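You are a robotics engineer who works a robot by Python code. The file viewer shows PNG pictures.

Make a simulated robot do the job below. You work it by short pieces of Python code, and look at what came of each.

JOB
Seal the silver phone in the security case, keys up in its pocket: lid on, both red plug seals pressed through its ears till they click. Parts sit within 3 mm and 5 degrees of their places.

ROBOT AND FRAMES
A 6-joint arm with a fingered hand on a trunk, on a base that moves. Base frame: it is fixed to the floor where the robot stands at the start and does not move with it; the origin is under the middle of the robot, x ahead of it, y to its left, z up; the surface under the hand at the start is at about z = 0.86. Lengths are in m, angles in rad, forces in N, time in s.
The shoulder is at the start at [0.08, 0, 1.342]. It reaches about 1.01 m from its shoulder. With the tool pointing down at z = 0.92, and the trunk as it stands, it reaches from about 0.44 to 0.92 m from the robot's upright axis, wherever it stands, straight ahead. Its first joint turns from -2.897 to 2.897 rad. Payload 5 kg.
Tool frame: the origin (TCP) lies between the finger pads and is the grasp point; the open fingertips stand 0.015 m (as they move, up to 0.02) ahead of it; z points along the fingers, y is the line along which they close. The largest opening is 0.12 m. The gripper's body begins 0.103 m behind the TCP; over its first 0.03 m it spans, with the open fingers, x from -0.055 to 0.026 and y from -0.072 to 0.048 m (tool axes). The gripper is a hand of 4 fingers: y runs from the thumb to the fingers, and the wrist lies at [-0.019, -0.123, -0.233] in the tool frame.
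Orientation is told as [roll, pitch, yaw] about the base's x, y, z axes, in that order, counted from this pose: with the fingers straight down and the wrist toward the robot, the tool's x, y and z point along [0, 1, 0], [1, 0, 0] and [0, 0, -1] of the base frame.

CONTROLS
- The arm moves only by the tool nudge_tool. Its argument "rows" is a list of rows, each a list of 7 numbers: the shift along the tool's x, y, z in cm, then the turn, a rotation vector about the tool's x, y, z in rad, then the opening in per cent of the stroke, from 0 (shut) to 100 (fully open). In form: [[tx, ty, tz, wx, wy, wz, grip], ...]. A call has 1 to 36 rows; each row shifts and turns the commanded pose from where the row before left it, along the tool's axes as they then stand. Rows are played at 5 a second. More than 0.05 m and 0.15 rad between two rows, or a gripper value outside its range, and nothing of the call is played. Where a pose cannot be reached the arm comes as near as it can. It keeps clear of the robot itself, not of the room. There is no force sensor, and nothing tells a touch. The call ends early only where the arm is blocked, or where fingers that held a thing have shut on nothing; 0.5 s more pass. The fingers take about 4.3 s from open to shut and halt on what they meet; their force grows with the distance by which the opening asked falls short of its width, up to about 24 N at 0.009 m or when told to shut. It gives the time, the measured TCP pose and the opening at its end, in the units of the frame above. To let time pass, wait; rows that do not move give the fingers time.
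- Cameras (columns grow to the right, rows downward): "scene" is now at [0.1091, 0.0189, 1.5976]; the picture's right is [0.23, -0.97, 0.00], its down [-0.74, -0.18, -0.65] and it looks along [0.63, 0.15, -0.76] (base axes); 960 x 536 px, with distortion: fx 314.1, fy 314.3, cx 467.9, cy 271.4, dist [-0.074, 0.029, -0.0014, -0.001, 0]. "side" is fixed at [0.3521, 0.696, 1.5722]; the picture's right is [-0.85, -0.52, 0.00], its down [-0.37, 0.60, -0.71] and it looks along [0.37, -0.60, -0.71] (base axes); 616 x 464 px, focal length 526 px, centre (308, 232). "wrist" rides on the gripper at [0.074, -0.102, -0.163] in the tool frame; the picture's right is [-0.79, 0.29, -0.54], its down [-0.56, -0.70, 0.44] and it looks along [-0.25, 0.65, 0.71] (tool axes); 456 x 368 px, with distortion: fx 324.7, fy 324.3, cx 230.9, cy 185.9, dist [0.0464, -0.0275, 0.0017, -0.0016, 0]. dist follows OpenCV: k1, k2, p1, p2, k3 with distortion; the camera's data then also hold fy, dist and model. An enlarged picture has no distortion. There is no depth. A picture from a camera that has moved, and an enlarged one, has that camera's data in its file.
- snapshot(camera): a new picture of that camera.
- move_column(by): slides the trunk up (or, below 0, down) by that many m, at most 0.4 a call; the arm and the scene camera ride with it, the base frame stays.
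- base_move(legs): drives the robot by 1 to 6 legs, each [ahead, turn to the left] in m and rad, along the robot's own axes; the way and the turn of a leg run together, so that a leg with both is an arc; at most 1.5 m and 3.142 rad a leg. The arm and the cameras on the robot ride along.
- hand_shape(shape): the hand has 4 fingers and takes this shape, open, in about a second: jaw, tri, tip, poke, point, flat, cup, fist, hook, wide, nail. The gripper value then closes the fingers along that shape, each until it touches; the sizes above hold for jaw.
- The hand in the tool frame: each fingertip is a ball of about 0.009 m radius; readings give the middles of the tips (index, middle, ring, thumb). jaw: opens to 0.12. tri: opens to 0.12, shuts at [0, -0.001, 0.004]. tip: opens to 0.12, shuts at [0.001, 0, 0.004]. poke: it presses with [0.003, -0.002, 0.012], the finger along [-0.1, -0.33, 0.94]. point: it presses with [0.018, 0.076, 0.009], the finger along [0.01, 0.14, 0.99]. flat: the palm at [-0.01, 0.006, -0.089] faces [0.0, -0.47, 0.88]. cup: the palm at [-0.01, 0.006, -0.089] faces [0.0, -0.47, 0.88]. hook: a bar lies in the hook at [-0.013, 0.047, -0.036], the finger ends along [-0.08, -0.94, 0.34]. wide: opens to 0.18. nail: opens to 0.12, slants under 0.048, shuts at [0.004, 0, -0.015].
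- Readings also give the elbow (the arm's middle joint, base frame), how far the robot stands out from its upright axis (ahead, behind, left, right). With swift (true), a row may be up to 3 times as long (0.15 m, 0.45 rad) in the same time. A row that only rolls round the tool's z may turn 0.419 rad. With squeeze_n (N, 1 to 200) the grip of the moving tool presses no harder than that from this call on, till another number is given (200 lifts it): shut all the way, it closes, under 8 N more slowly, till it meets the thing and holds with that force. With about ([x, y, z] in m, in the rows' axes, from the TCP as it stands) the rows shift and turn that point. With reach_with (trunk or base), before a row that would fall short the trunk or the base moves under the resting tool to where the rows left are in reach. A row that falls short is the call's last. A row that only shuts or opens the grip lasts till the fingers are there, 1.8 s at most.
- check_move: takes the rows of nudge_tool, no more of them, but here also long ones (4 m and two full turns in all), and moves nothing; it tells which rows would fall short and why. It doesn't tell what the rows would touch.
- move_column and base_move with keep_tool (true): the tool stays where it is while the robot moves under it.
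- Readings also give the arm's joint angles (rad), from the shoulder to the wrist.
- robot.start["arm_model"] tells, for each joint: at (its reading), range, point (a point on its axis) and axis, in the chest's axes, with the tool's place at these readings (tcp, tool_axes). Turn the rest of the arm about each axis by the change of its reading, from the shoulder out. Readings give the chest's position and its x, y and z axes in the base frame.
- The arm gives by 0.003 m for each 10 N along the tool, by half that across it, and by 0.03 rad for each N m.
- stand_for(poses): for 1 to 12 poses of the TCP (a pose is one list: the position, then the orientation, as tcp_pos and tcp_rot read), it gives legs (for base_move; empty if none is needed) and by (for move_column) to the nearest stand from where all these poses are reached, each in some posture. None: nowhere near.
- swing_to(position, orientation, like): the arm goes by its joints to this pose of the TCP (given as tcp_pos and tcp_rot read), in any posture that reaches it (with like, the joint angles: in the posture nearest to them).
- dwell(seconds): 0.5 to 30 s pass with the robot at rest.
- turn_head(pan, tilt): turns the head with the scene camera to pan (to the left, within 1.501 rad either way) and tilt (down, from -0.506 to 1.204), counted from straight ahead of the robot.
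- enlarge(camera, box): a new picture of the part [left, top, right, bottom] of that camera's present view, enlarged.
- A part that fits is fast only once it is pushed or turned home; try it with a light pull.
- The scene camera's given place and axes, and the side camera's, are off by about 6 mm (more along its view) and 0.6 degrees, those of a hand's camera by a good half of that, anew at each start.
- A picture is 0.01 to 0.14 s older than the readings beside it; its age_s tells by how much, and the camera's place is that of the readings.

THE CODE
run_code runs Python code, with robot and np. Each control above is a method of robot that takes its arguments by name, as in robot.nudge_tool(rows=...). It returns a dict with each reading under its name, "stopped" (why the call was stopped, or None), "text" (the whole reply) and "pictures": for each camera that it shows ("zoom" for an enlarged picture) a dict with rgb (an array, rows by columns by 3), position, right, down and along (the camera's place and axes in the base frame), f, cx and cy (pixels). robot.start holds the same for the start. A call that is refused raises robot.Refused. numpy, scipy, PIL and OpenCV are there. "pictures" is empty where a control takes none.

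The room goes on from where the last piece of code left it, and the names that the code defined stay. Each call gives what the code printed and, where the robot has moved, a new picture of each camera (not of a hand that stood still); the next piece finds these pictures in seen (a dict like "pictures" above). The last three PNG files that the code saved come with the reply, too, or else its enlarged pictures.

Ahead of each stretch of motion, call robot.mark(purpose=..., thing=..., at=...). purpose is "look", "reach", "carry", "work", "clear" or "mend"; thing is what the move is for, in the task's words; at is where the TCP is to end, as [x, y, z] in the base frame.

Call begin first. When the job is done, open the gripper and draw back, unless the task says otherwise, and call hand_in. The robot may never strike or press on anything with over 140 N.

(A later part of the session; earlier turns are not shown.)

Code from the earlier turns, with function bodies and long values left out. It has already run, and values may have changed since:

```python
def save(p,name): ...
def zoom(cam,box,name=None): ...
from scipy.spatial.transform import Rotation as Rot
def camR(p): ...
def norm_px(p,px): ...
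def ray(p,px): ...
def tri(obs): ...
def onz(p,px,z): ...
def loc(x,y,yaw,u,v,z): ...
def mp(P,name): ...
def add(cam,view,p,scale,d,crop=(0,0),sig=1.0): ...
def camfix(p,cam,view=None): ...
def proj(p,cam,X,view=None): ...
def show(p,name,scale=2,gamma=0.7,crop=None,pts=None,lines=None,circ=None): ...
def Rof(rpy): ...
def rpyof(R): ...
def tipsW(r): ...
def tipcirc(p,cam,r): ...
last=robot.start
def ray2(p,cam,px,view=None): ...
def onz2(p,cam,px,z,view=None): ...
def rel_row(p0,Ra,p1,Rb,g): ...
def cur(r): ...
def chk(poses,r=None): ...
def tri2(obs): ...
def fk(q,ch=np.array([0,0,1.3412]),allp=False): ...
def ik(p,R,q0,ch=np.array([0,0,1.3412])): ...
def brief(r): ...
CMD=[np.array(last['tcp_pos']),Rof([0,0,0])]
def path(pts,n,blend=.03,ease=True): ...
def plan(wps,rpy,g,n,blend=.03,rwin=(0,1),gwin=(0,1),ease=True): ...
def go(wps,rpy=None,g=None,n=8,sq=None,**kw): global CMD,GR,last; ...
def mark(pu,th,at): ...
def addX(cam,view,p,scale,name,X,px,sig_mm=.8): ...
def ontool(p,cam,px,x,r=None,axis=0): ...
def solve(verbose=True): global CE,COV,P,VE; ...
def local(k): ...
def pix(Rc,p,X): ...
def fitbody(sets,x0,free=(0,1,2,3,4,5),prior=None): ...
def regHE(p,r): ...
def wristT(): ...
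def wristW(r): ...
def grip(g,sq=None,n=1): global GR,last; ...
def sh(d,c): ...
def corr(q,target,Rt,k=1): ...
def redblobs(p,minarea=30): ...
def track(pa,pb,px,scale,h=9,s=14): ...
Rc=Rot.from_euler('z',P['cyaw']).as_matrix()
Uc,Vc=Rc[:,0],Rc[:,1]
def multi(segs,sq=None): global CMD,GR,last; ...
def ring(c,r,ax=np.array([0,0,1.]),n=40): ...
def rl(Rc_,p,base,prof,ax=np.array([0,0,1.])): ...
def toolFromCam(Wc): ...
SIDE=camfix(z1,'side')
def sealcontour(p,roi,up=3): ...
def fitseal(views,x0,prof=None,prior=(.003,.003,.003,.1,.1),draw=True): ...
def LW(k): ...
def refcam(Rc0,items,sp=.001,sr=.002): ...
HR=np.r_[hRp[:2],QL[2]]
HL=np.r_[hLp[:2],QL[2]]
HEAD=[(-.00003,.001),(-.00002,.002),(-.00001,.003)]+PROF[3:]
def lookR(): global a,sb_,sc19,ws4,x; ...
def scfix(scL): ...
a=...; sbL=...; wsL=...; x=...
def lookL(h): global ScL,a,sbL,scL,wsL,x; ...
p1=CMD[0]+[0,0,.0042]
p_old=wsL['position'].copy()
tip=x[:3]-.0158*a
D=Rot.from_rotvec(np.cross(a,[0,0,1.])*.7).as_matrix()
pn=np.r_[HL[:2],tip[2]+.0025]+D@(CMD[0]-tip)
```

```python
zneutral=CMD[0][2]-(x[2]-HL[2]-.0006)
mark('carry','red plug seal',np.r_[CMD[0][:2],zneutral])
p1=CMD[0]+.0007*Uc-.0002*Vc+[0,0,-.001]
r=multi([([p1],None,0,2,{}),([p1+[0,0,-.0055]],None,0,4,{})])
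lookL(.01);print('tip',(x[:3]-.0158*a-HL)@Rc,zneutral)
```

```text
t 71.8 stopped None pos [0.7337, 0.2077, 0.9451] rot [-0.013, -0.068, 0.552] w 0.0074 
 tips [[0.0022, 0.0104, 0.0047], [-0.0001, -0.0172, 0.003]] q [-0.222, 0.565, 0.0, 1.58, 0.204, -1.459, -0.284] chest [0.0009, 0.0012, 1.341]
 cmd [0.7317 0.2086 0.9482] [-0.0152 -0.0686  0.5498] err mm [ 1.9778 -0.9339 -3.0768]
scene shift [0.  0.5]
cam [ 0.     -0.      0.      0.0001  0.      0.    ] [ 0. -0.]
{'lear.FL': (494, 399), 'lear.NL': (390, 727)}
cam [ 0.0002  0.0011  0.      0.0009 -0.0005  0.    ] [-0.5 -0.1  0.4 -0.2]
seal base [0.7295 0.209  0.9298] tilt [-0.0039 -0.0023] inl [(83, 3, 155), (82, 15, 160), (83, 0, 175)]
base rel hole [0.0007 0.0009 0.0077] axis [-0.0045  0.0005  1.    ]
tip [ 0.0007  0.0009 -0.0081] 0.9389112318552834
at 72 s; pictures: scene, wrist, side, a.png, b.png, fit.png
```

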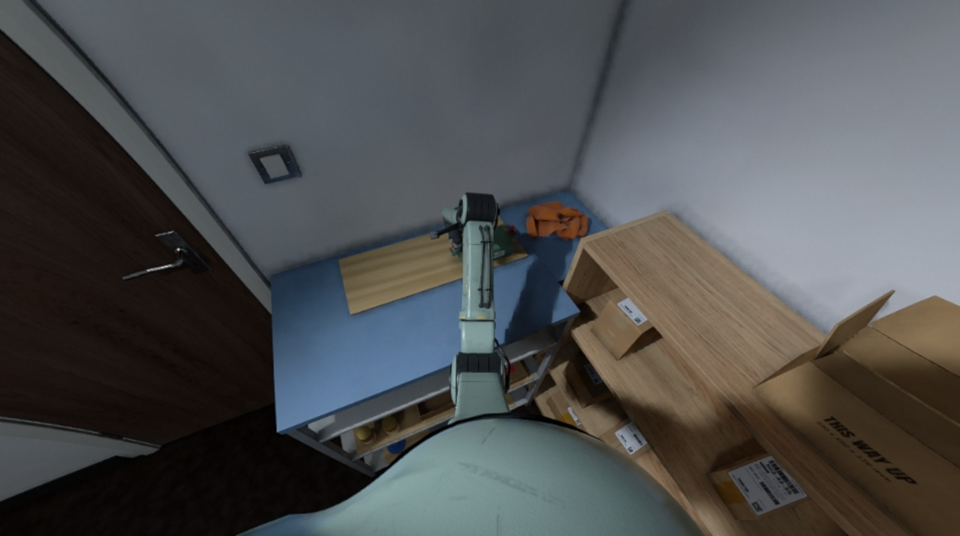

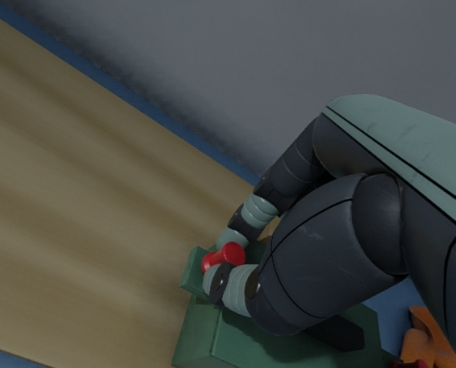

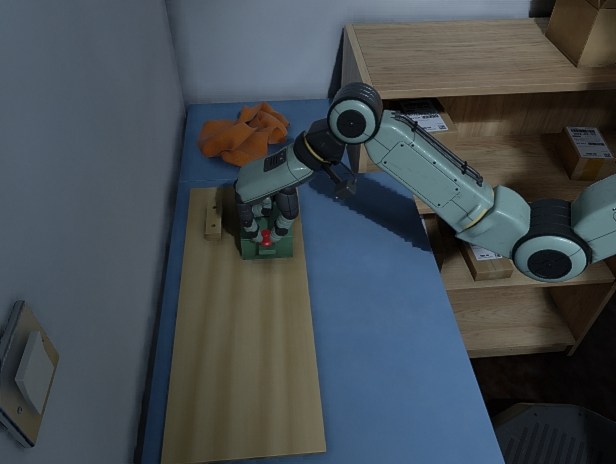

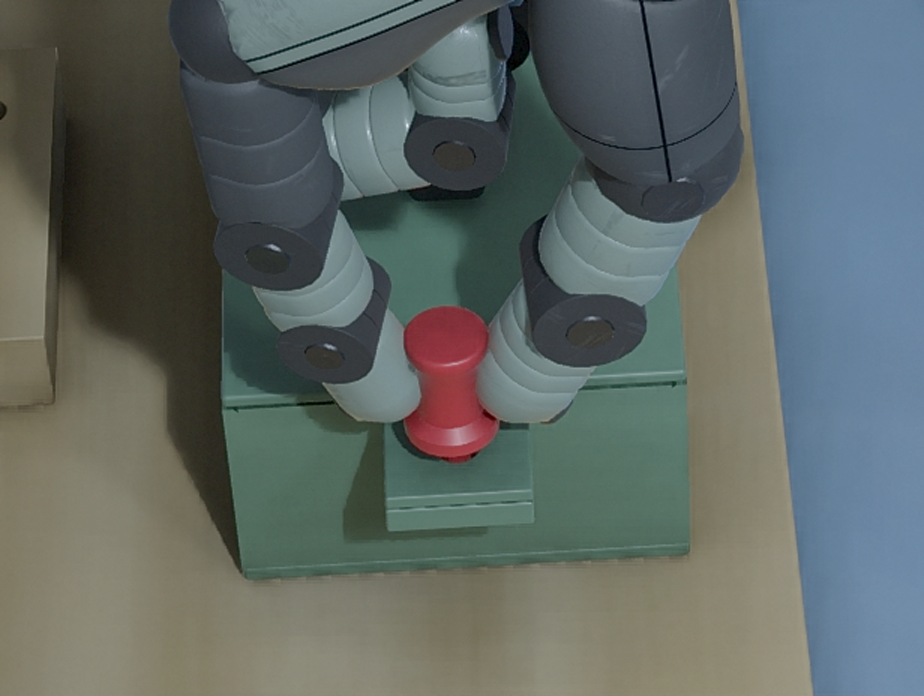

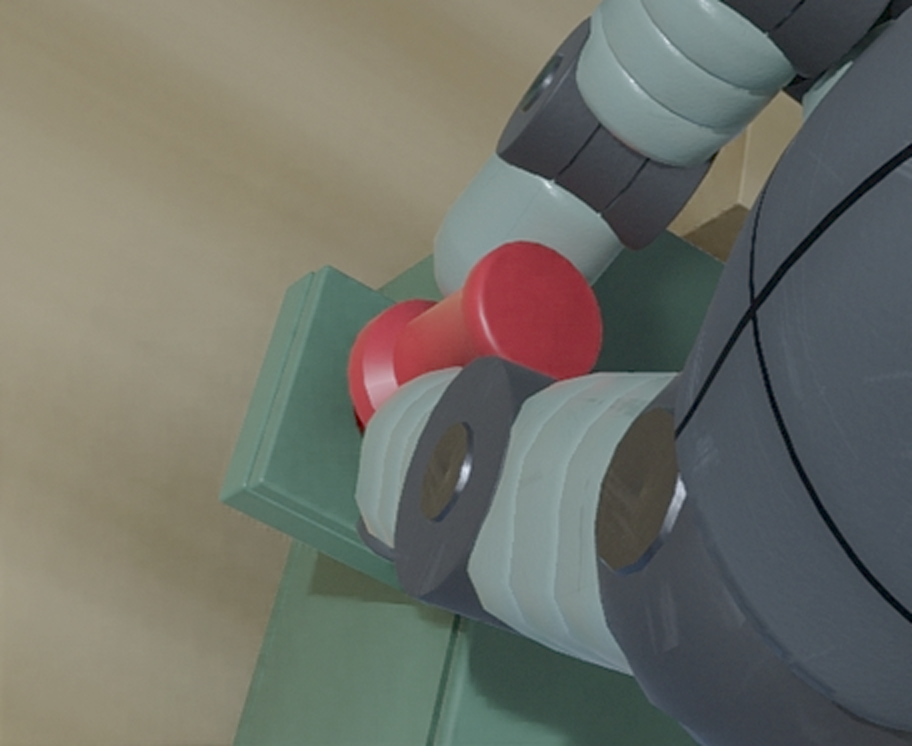

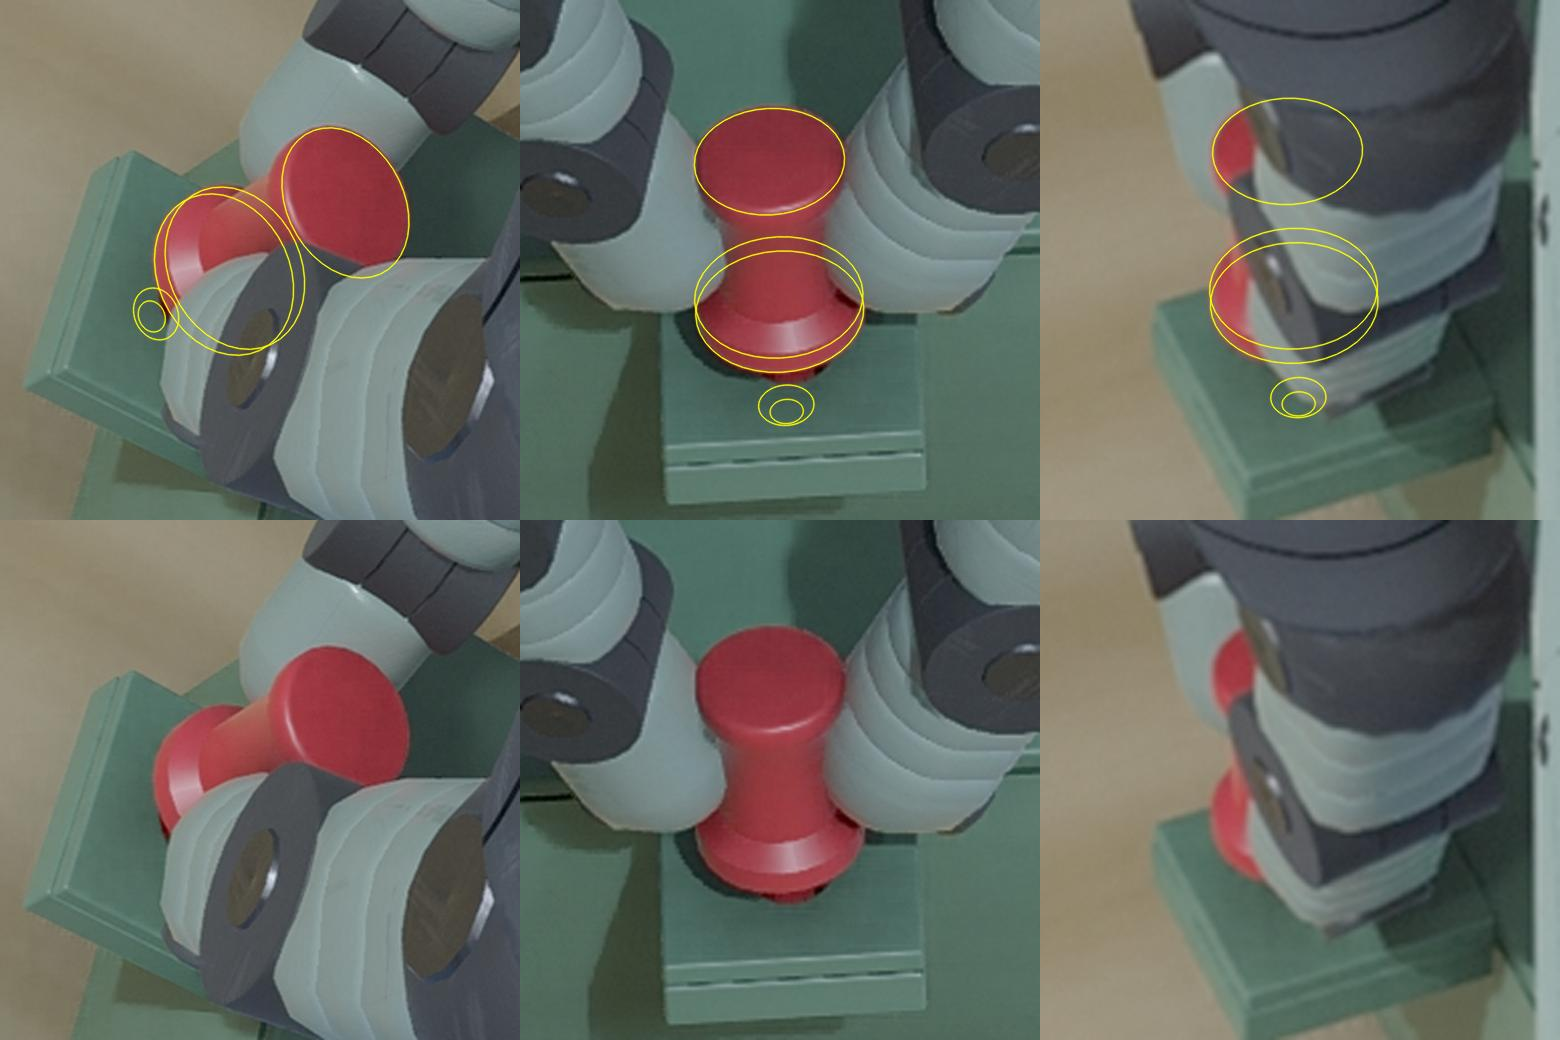

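```python
pe=np.r_[CMD[0][:2],.9318]-.0004*Uc-.0005*Vc
mark('work','red plug seal',pe)
r=go([pe],None,0,n=9,sq=14)
lookL(.001);sbL_home=sbL;wsL_home=wsL
```

```text
t 74.0 stopped None pos [0.7326, 0.2073, 0.9369] rot [-0.016, -0.075, 0.551] w 0.0079 
 tips [[0.003, 0.009, 0.0051], [0.0006, -0.0156, 0.0034]] q [-0.22, 0.553, 0.0, 1.567, 0.206, -1.428, -0.291] chest [-0.0016, -0.0003, 1.3414]
 cmd [0.7317 0.208  0.9318] [-0.0152 -0.0686  0.5498] err mm [ 0.9062 -0.6943  5.1   ]
scene shift [-1.  0.]
cam [ 0.     -0.      0.      0.      0.0002  0.    ] [ 0.1 -0. ]
{'lear.FL': (546, 345), 'lear.NL': (443, 677)}
cam [ 0.0007  0.0005  0.0001  0.0006 -0.0001 -0.0003] [-1.   0.2  1.  -0.4]
seal base [0.7296 0.2081 0.9226] tilt [ 0.0031 -0.0129] inl [(90, 5, 157), (104, 0, 158), (84, 0, 178)]
base rel hole [0.0003 0.0001 0.0006] axis [-0.0051 -0.0122  0.9999]
at 74 s; pictures: scene, wrist, side, a.png, b.png, fit.png
```

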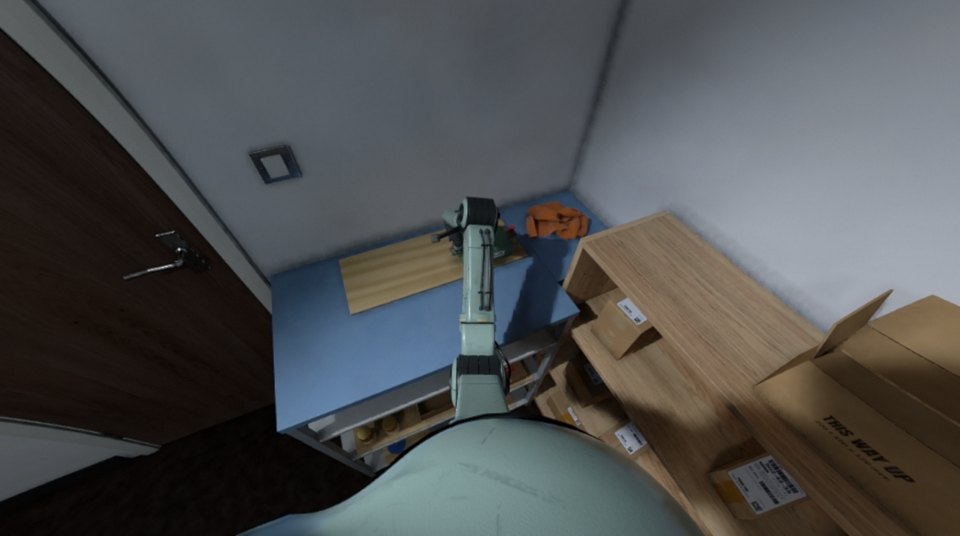

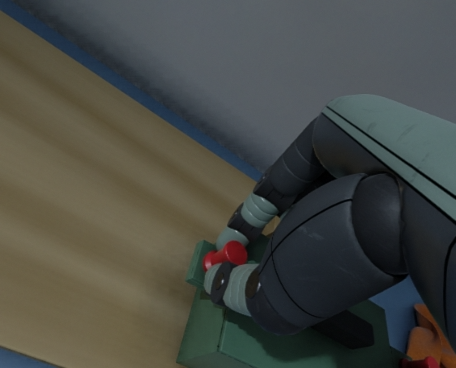

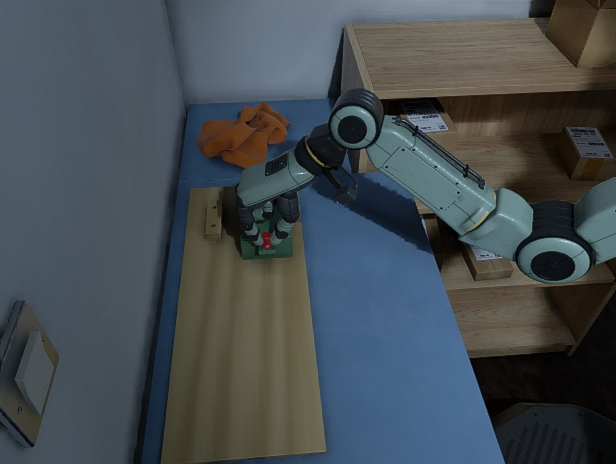

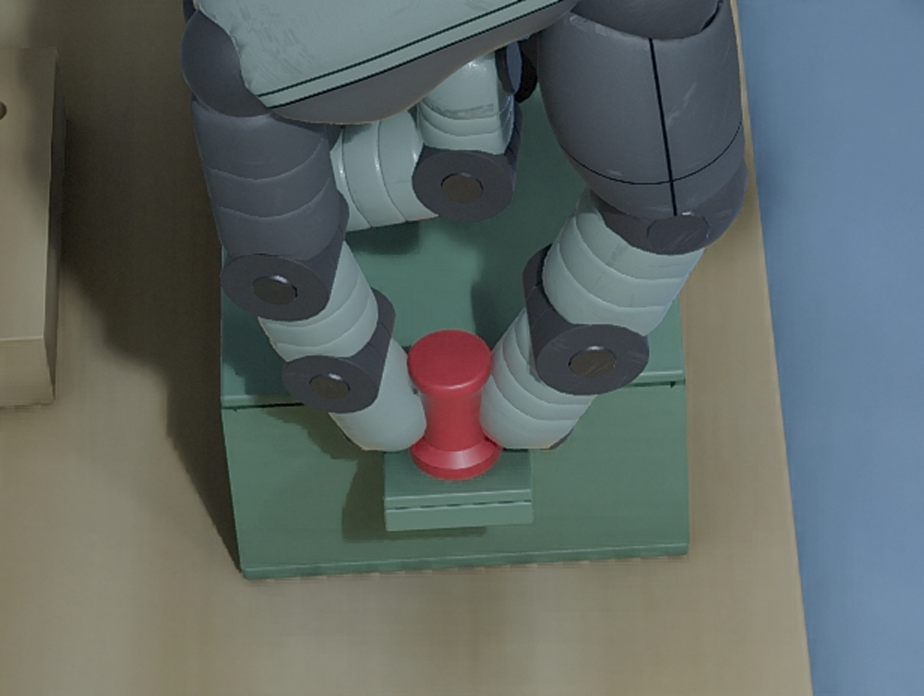

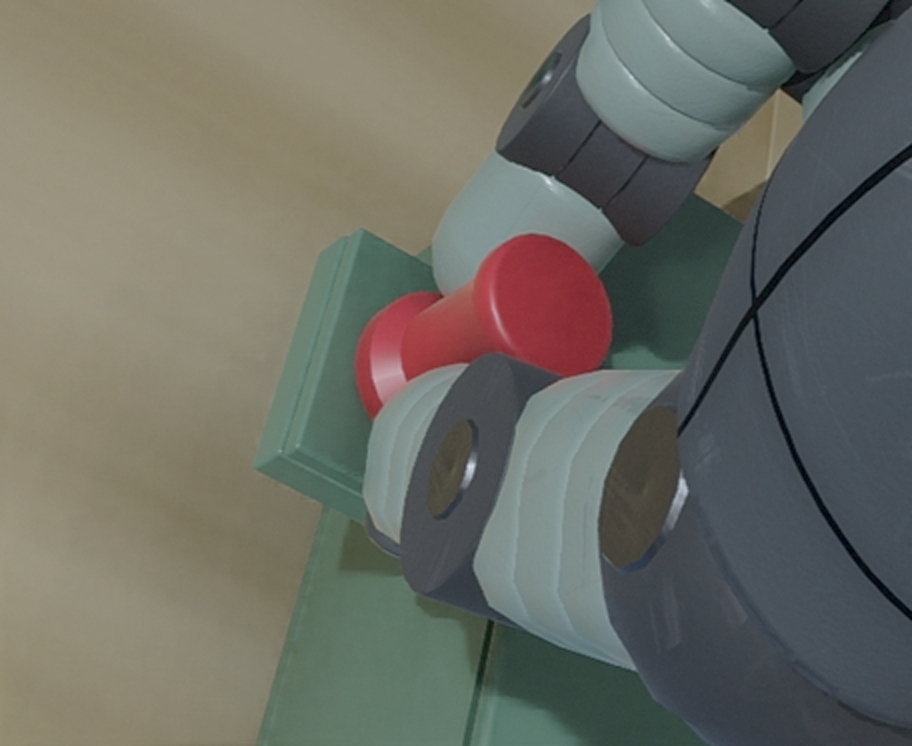

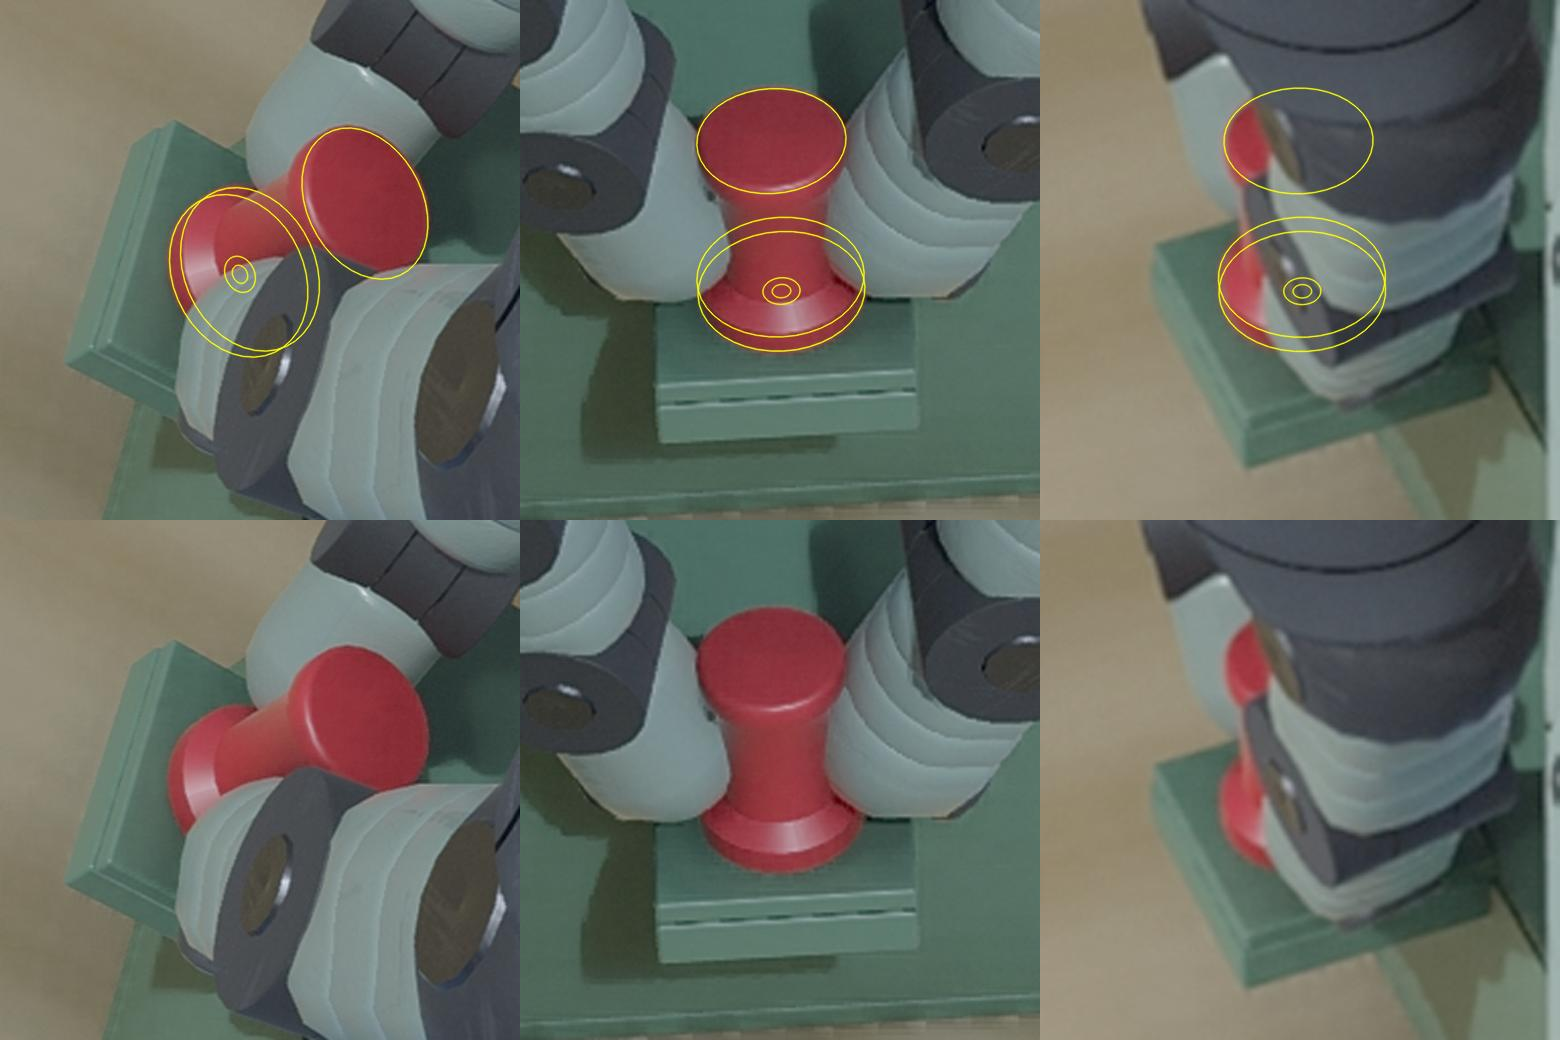

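```python
r=go([np.r_[CMD[0][:2],.9442]],None,0,n=4,sq=12)
lookL(.001);print('cap shift',track(sbL_home,sbL,(450*4,360*4),6,h=18,s=10))
```

```text
t 75.3 stopped None pos [0.7328, 0.2072, 0.9394] rot [-0.014, -0.066, 0.55] w 0.0079 
 tips [[0.0016, 0.0095, 0.0044], [0.0003, -0.0168, 0.0026]] q [-0.22, 0.559, 0.0, 1.574, 0.204, -1.447, -0.29] chest [0.0007, 0.0, 1.342]
 cmd [0.7317 0.208  0.9442] [-0.0152 -0.0686  0.5498] err mm [ 1.1062 -0.7943 -4.8   ]
scene shift [ 0.5 -3.5]
cam [-0.0001 -0.     -0.0001 -0.0005 -0.     -0.    ] [-0.   0.2]
{'lear.FL': (537, 356), 'lear.NL': (434, 688)}
cam [ 0.0003  0.0008 -0.0002  0.0006 -0.0005 -0.0001] [-0.8  0.3  0.7 -0.4]
seal base [0.7292 0.208  0.9233] tilt [ 0.0182 -0.0118] inl [(80, 14, 164), (83, 15, 158), (80, 1, 182)]
base rel hole [-0.0002  0.0003  0.0013] axis [ 0.0077 -0.0203  0.9998]
cap shift (1797, 1424)
at 75 s; pictures: scene, wrist, side, a.png, b.png, fit.png
```

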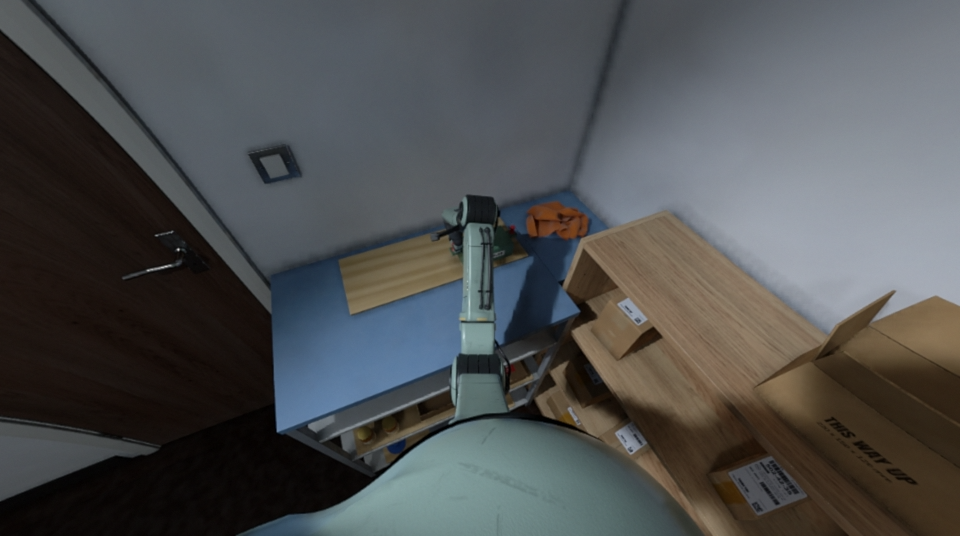

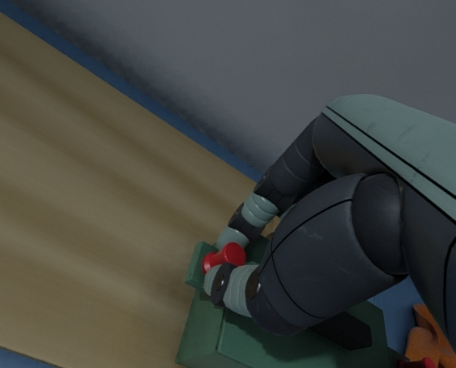

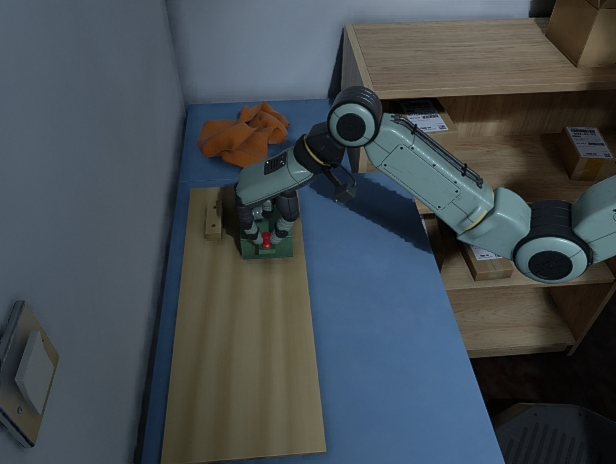

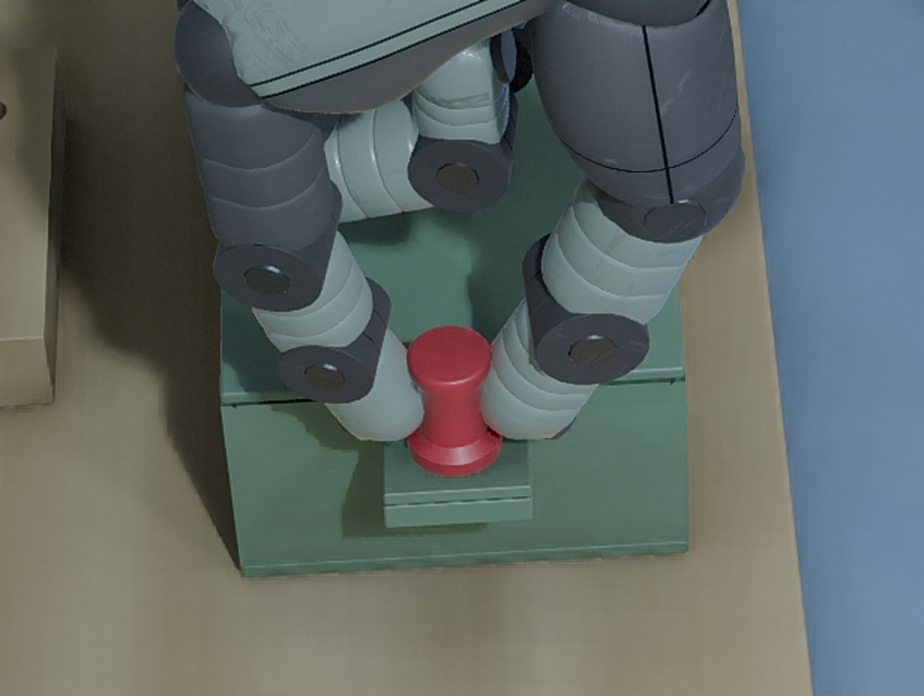

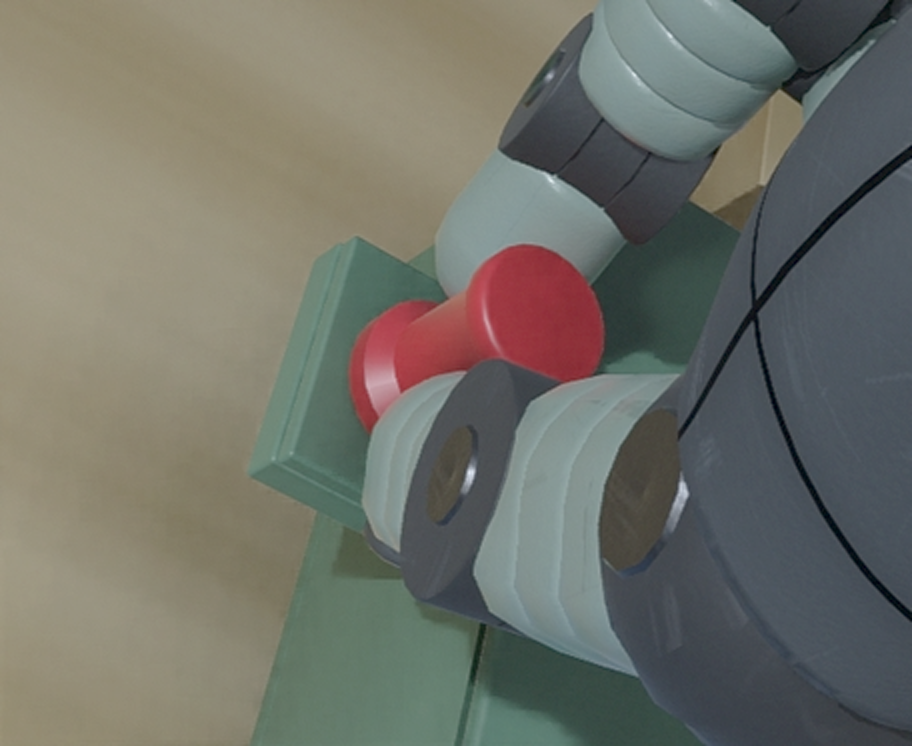

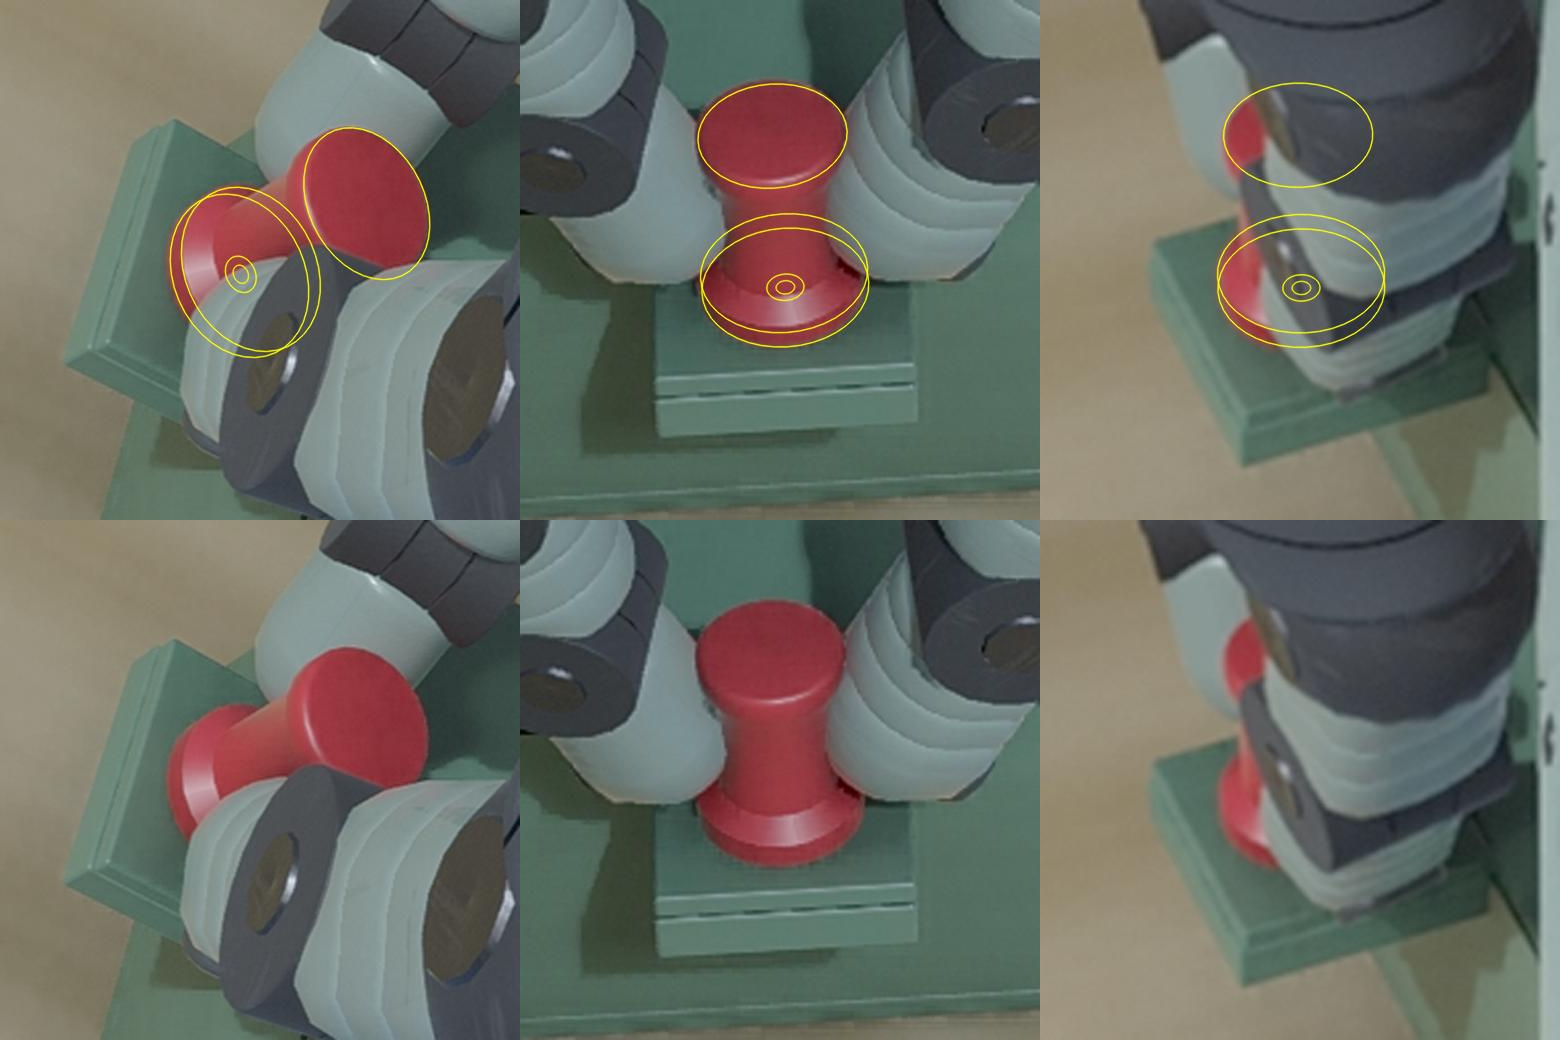

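```python
pend=np.array([.66,.29,1.04])
mark('clear','red plug seal',pend)
r=go([CMD[0]+[0,0,-.0035]],None,0,n=2)
r=grip(26)
r=go([CMD[0]+[0,0,.06],pend],None,55,n=10,blend=.03)
f1=zoom('side',[195,155,335,265]);show(f1,'a.png',gamma=.6)
f2=zoom('scene',[438,205,538,275]);show(f2,'b.png',scale=1.6,gamma=.6)
```

```text
t 76.0 stopped None pos [0.7339, 0.2076, 0.9385] rot [-0.016, -0.069, 0.553] w 0.0082 
 tips [[0.0033, 0.0097, 0.0047], [0.001, -0.0168, 0.0032]] q [-0.22, 0.557, 0.0, 1.571, 0.204, -1.438, -0.29] chest [0.0003, -0.0002, 1.3422]
 cmd [0.7317 0.208  0.9407] [-0.0152 -0.0686  0.5498] err mm [ 2.2062 -0.3943 -2.2   ]
t 77.7 stopped None pos [0.7335, 0.2083, 0.9394] rot [-0.014, -0.069, 0.552] w 0.0322 
 tips [[0.001, 0.0256, 0.0057], [0.0001, -0.0258, 0.0026]] q [-0.22, 0.559, 0.0, 1.569, 0.204, -1.44, -0.29] chest [0.0001, 0.0003, 1.342]
t 80.2 stopped None pos [0.6611, 0.2902, 1.0402] rot [-0.016, -0.069, 0.552] w 0.0647 
 tips [[0.0, 0.0409, 0.0057], [0.0, -0.0424, 0.0046]] q [-0.408, 0.607, 0.0, 1.833, 0.082, -1.73, -0.105] chest [0.0, 0.0004, 1.342]
 cmd [0.66 0.29 1.04] [-0.0152 -0.0686  0.5498] err mm [1.1 0.2 0.2]
at 80 s; pictures: scene, wrist, side, a.png, b.png
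```

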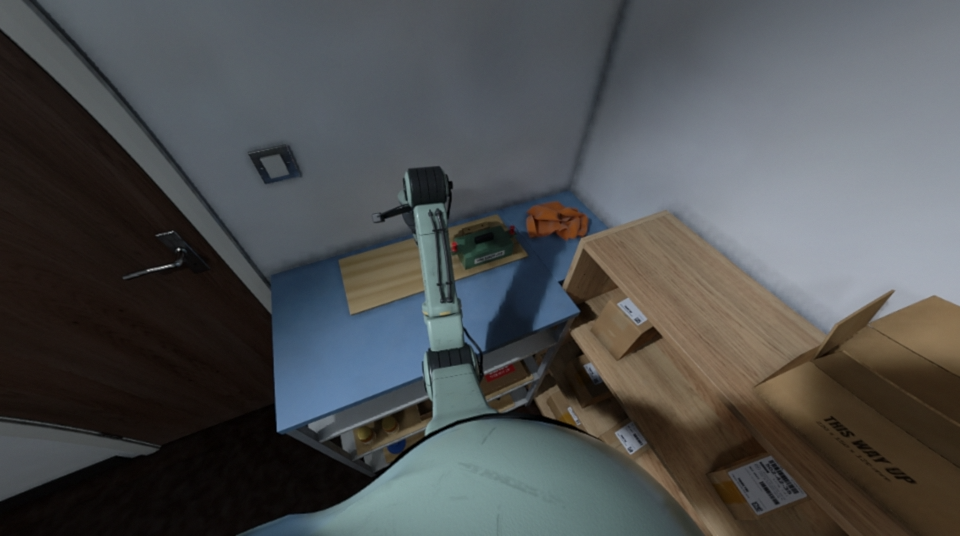

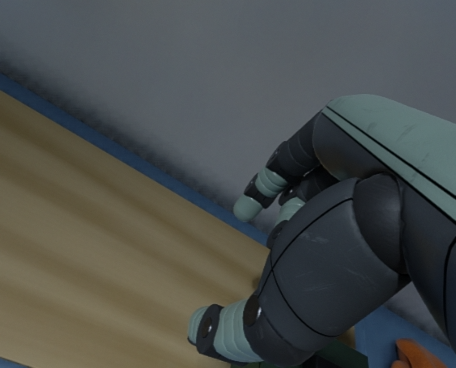

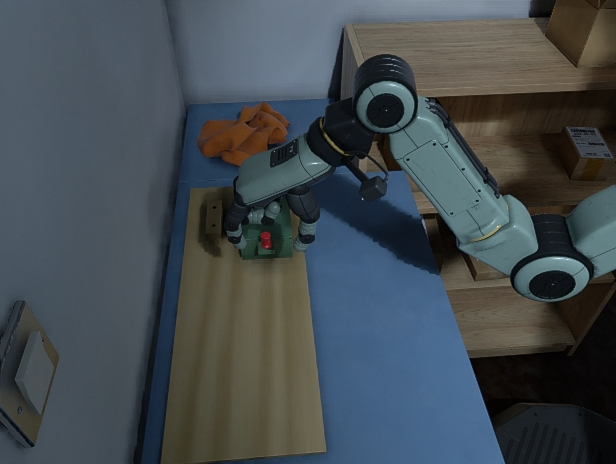

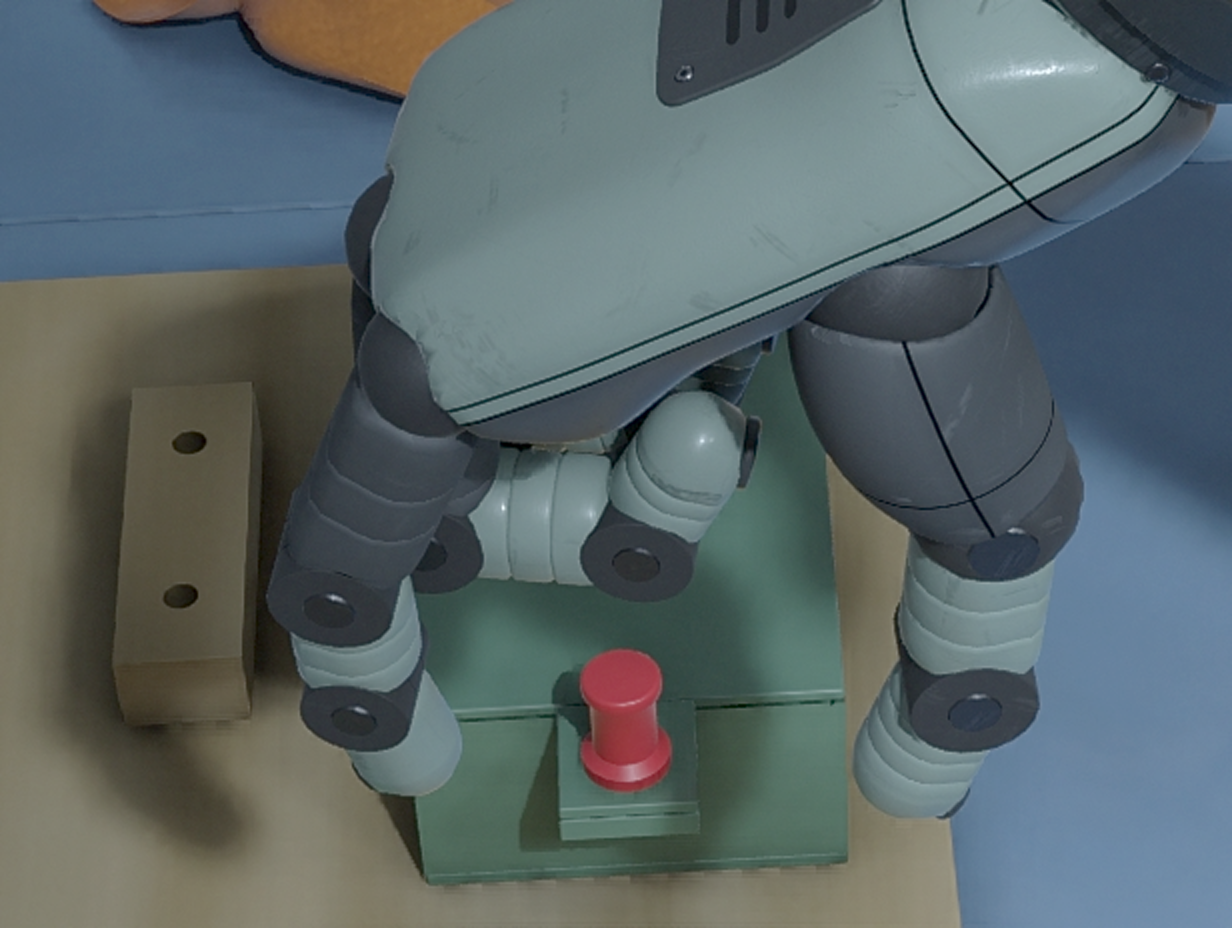

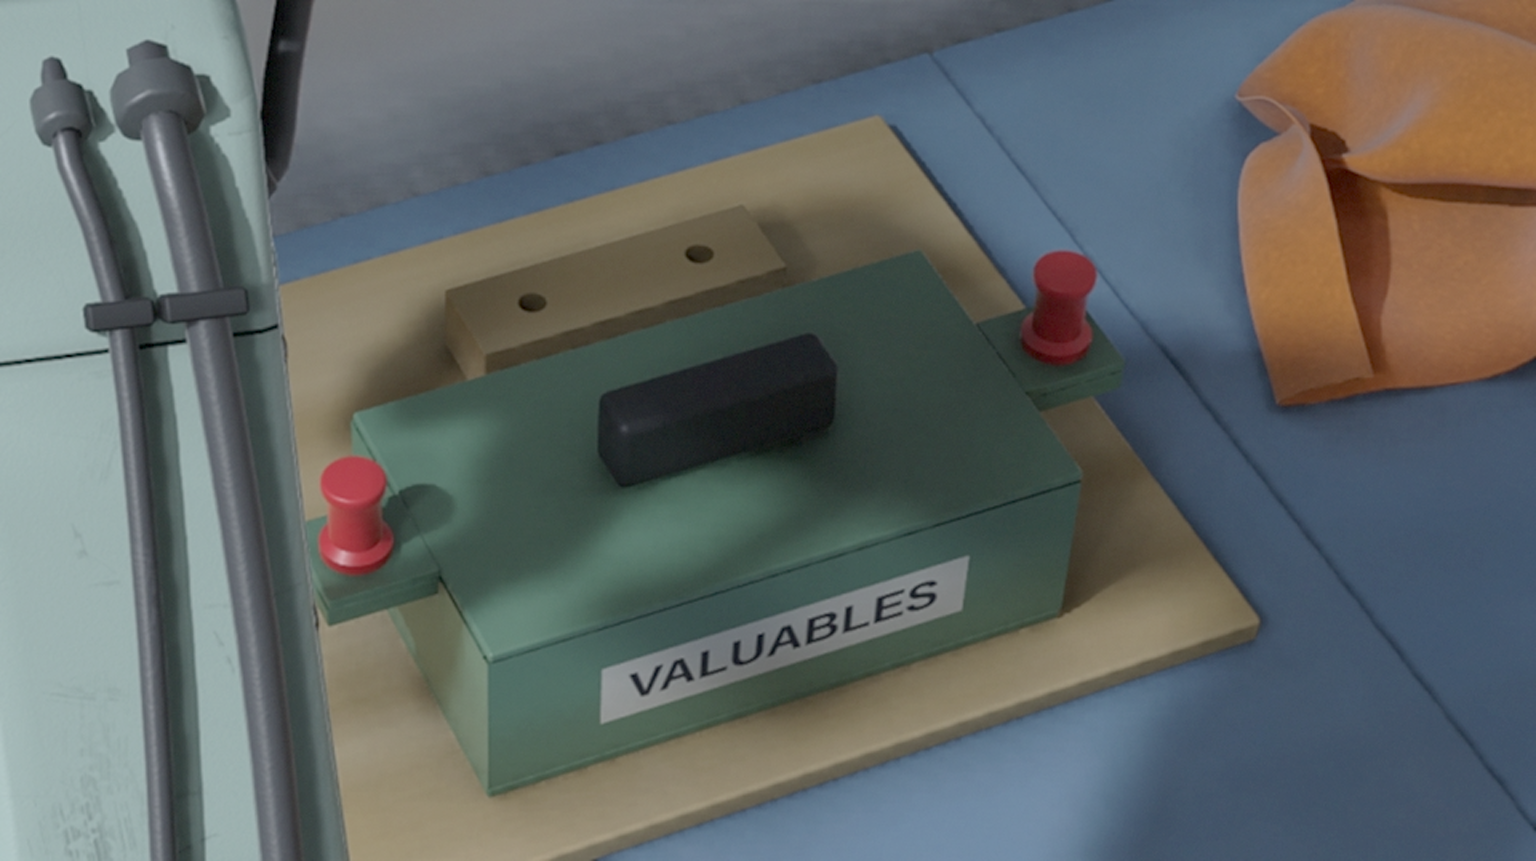

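```python
Sf=refcam(camfix(f2,'scene'),[(f2,1.6,LW('lid.FR'),(920,251)),(f2,1.6,LW('lid.NR'),(1082,472)),(f2,1.6,LW('lid.NL'),(492,653)),(f2,1.6,LW('lid.FL'),(353,414))])
for H,vs in((HR,[(Sf,f2)]),(HL,[(Sf,f2)]),(HL,[(Sf,f2),(SIDE,f1)])):
    x,a=fitseal(vs,np.r_[H+[0,0,.0006],0,0],prof=HEAD,prior=(.0002,.0002,.003,.02,.02),draw=False);print((x[:3]-H)@Rc,a@Rc)
```

```text
cam [-0.0003 -0.0002 -0.0002 -0.      0.0003 -0.0022] [-0.9 -1.3  0.  -0.3  0.2  1.7  0.8 -0.2]
seal base [0.8425 0.0526 0.9222] tilt [ 0.0009 -0.002 ] inl [(101, 0, 150)]
[-0.0001 -0.0001  0.0002] [-0.0005 -0.0021  1.    ]
seal base [0.7294 0.208  0.923 ] tilt [0.004  0.0094] inl [(171, 1, 193)]
[0.     0.0001 0.001 ] [0.0088 0.0052 0.9999]
seal base [0.73   0.2082 0.9224] tilt [0.0121 0.007 ] inl [(161, 13, 193), (133, 26, 190)]
[ 0.0007 -0.      0.0004] [ 0.0139 -0.0015  0.9999]
at 80 s; pictures: none, as the robot has not moved
```

Request:
hand_in()

```text
Handed in.
```

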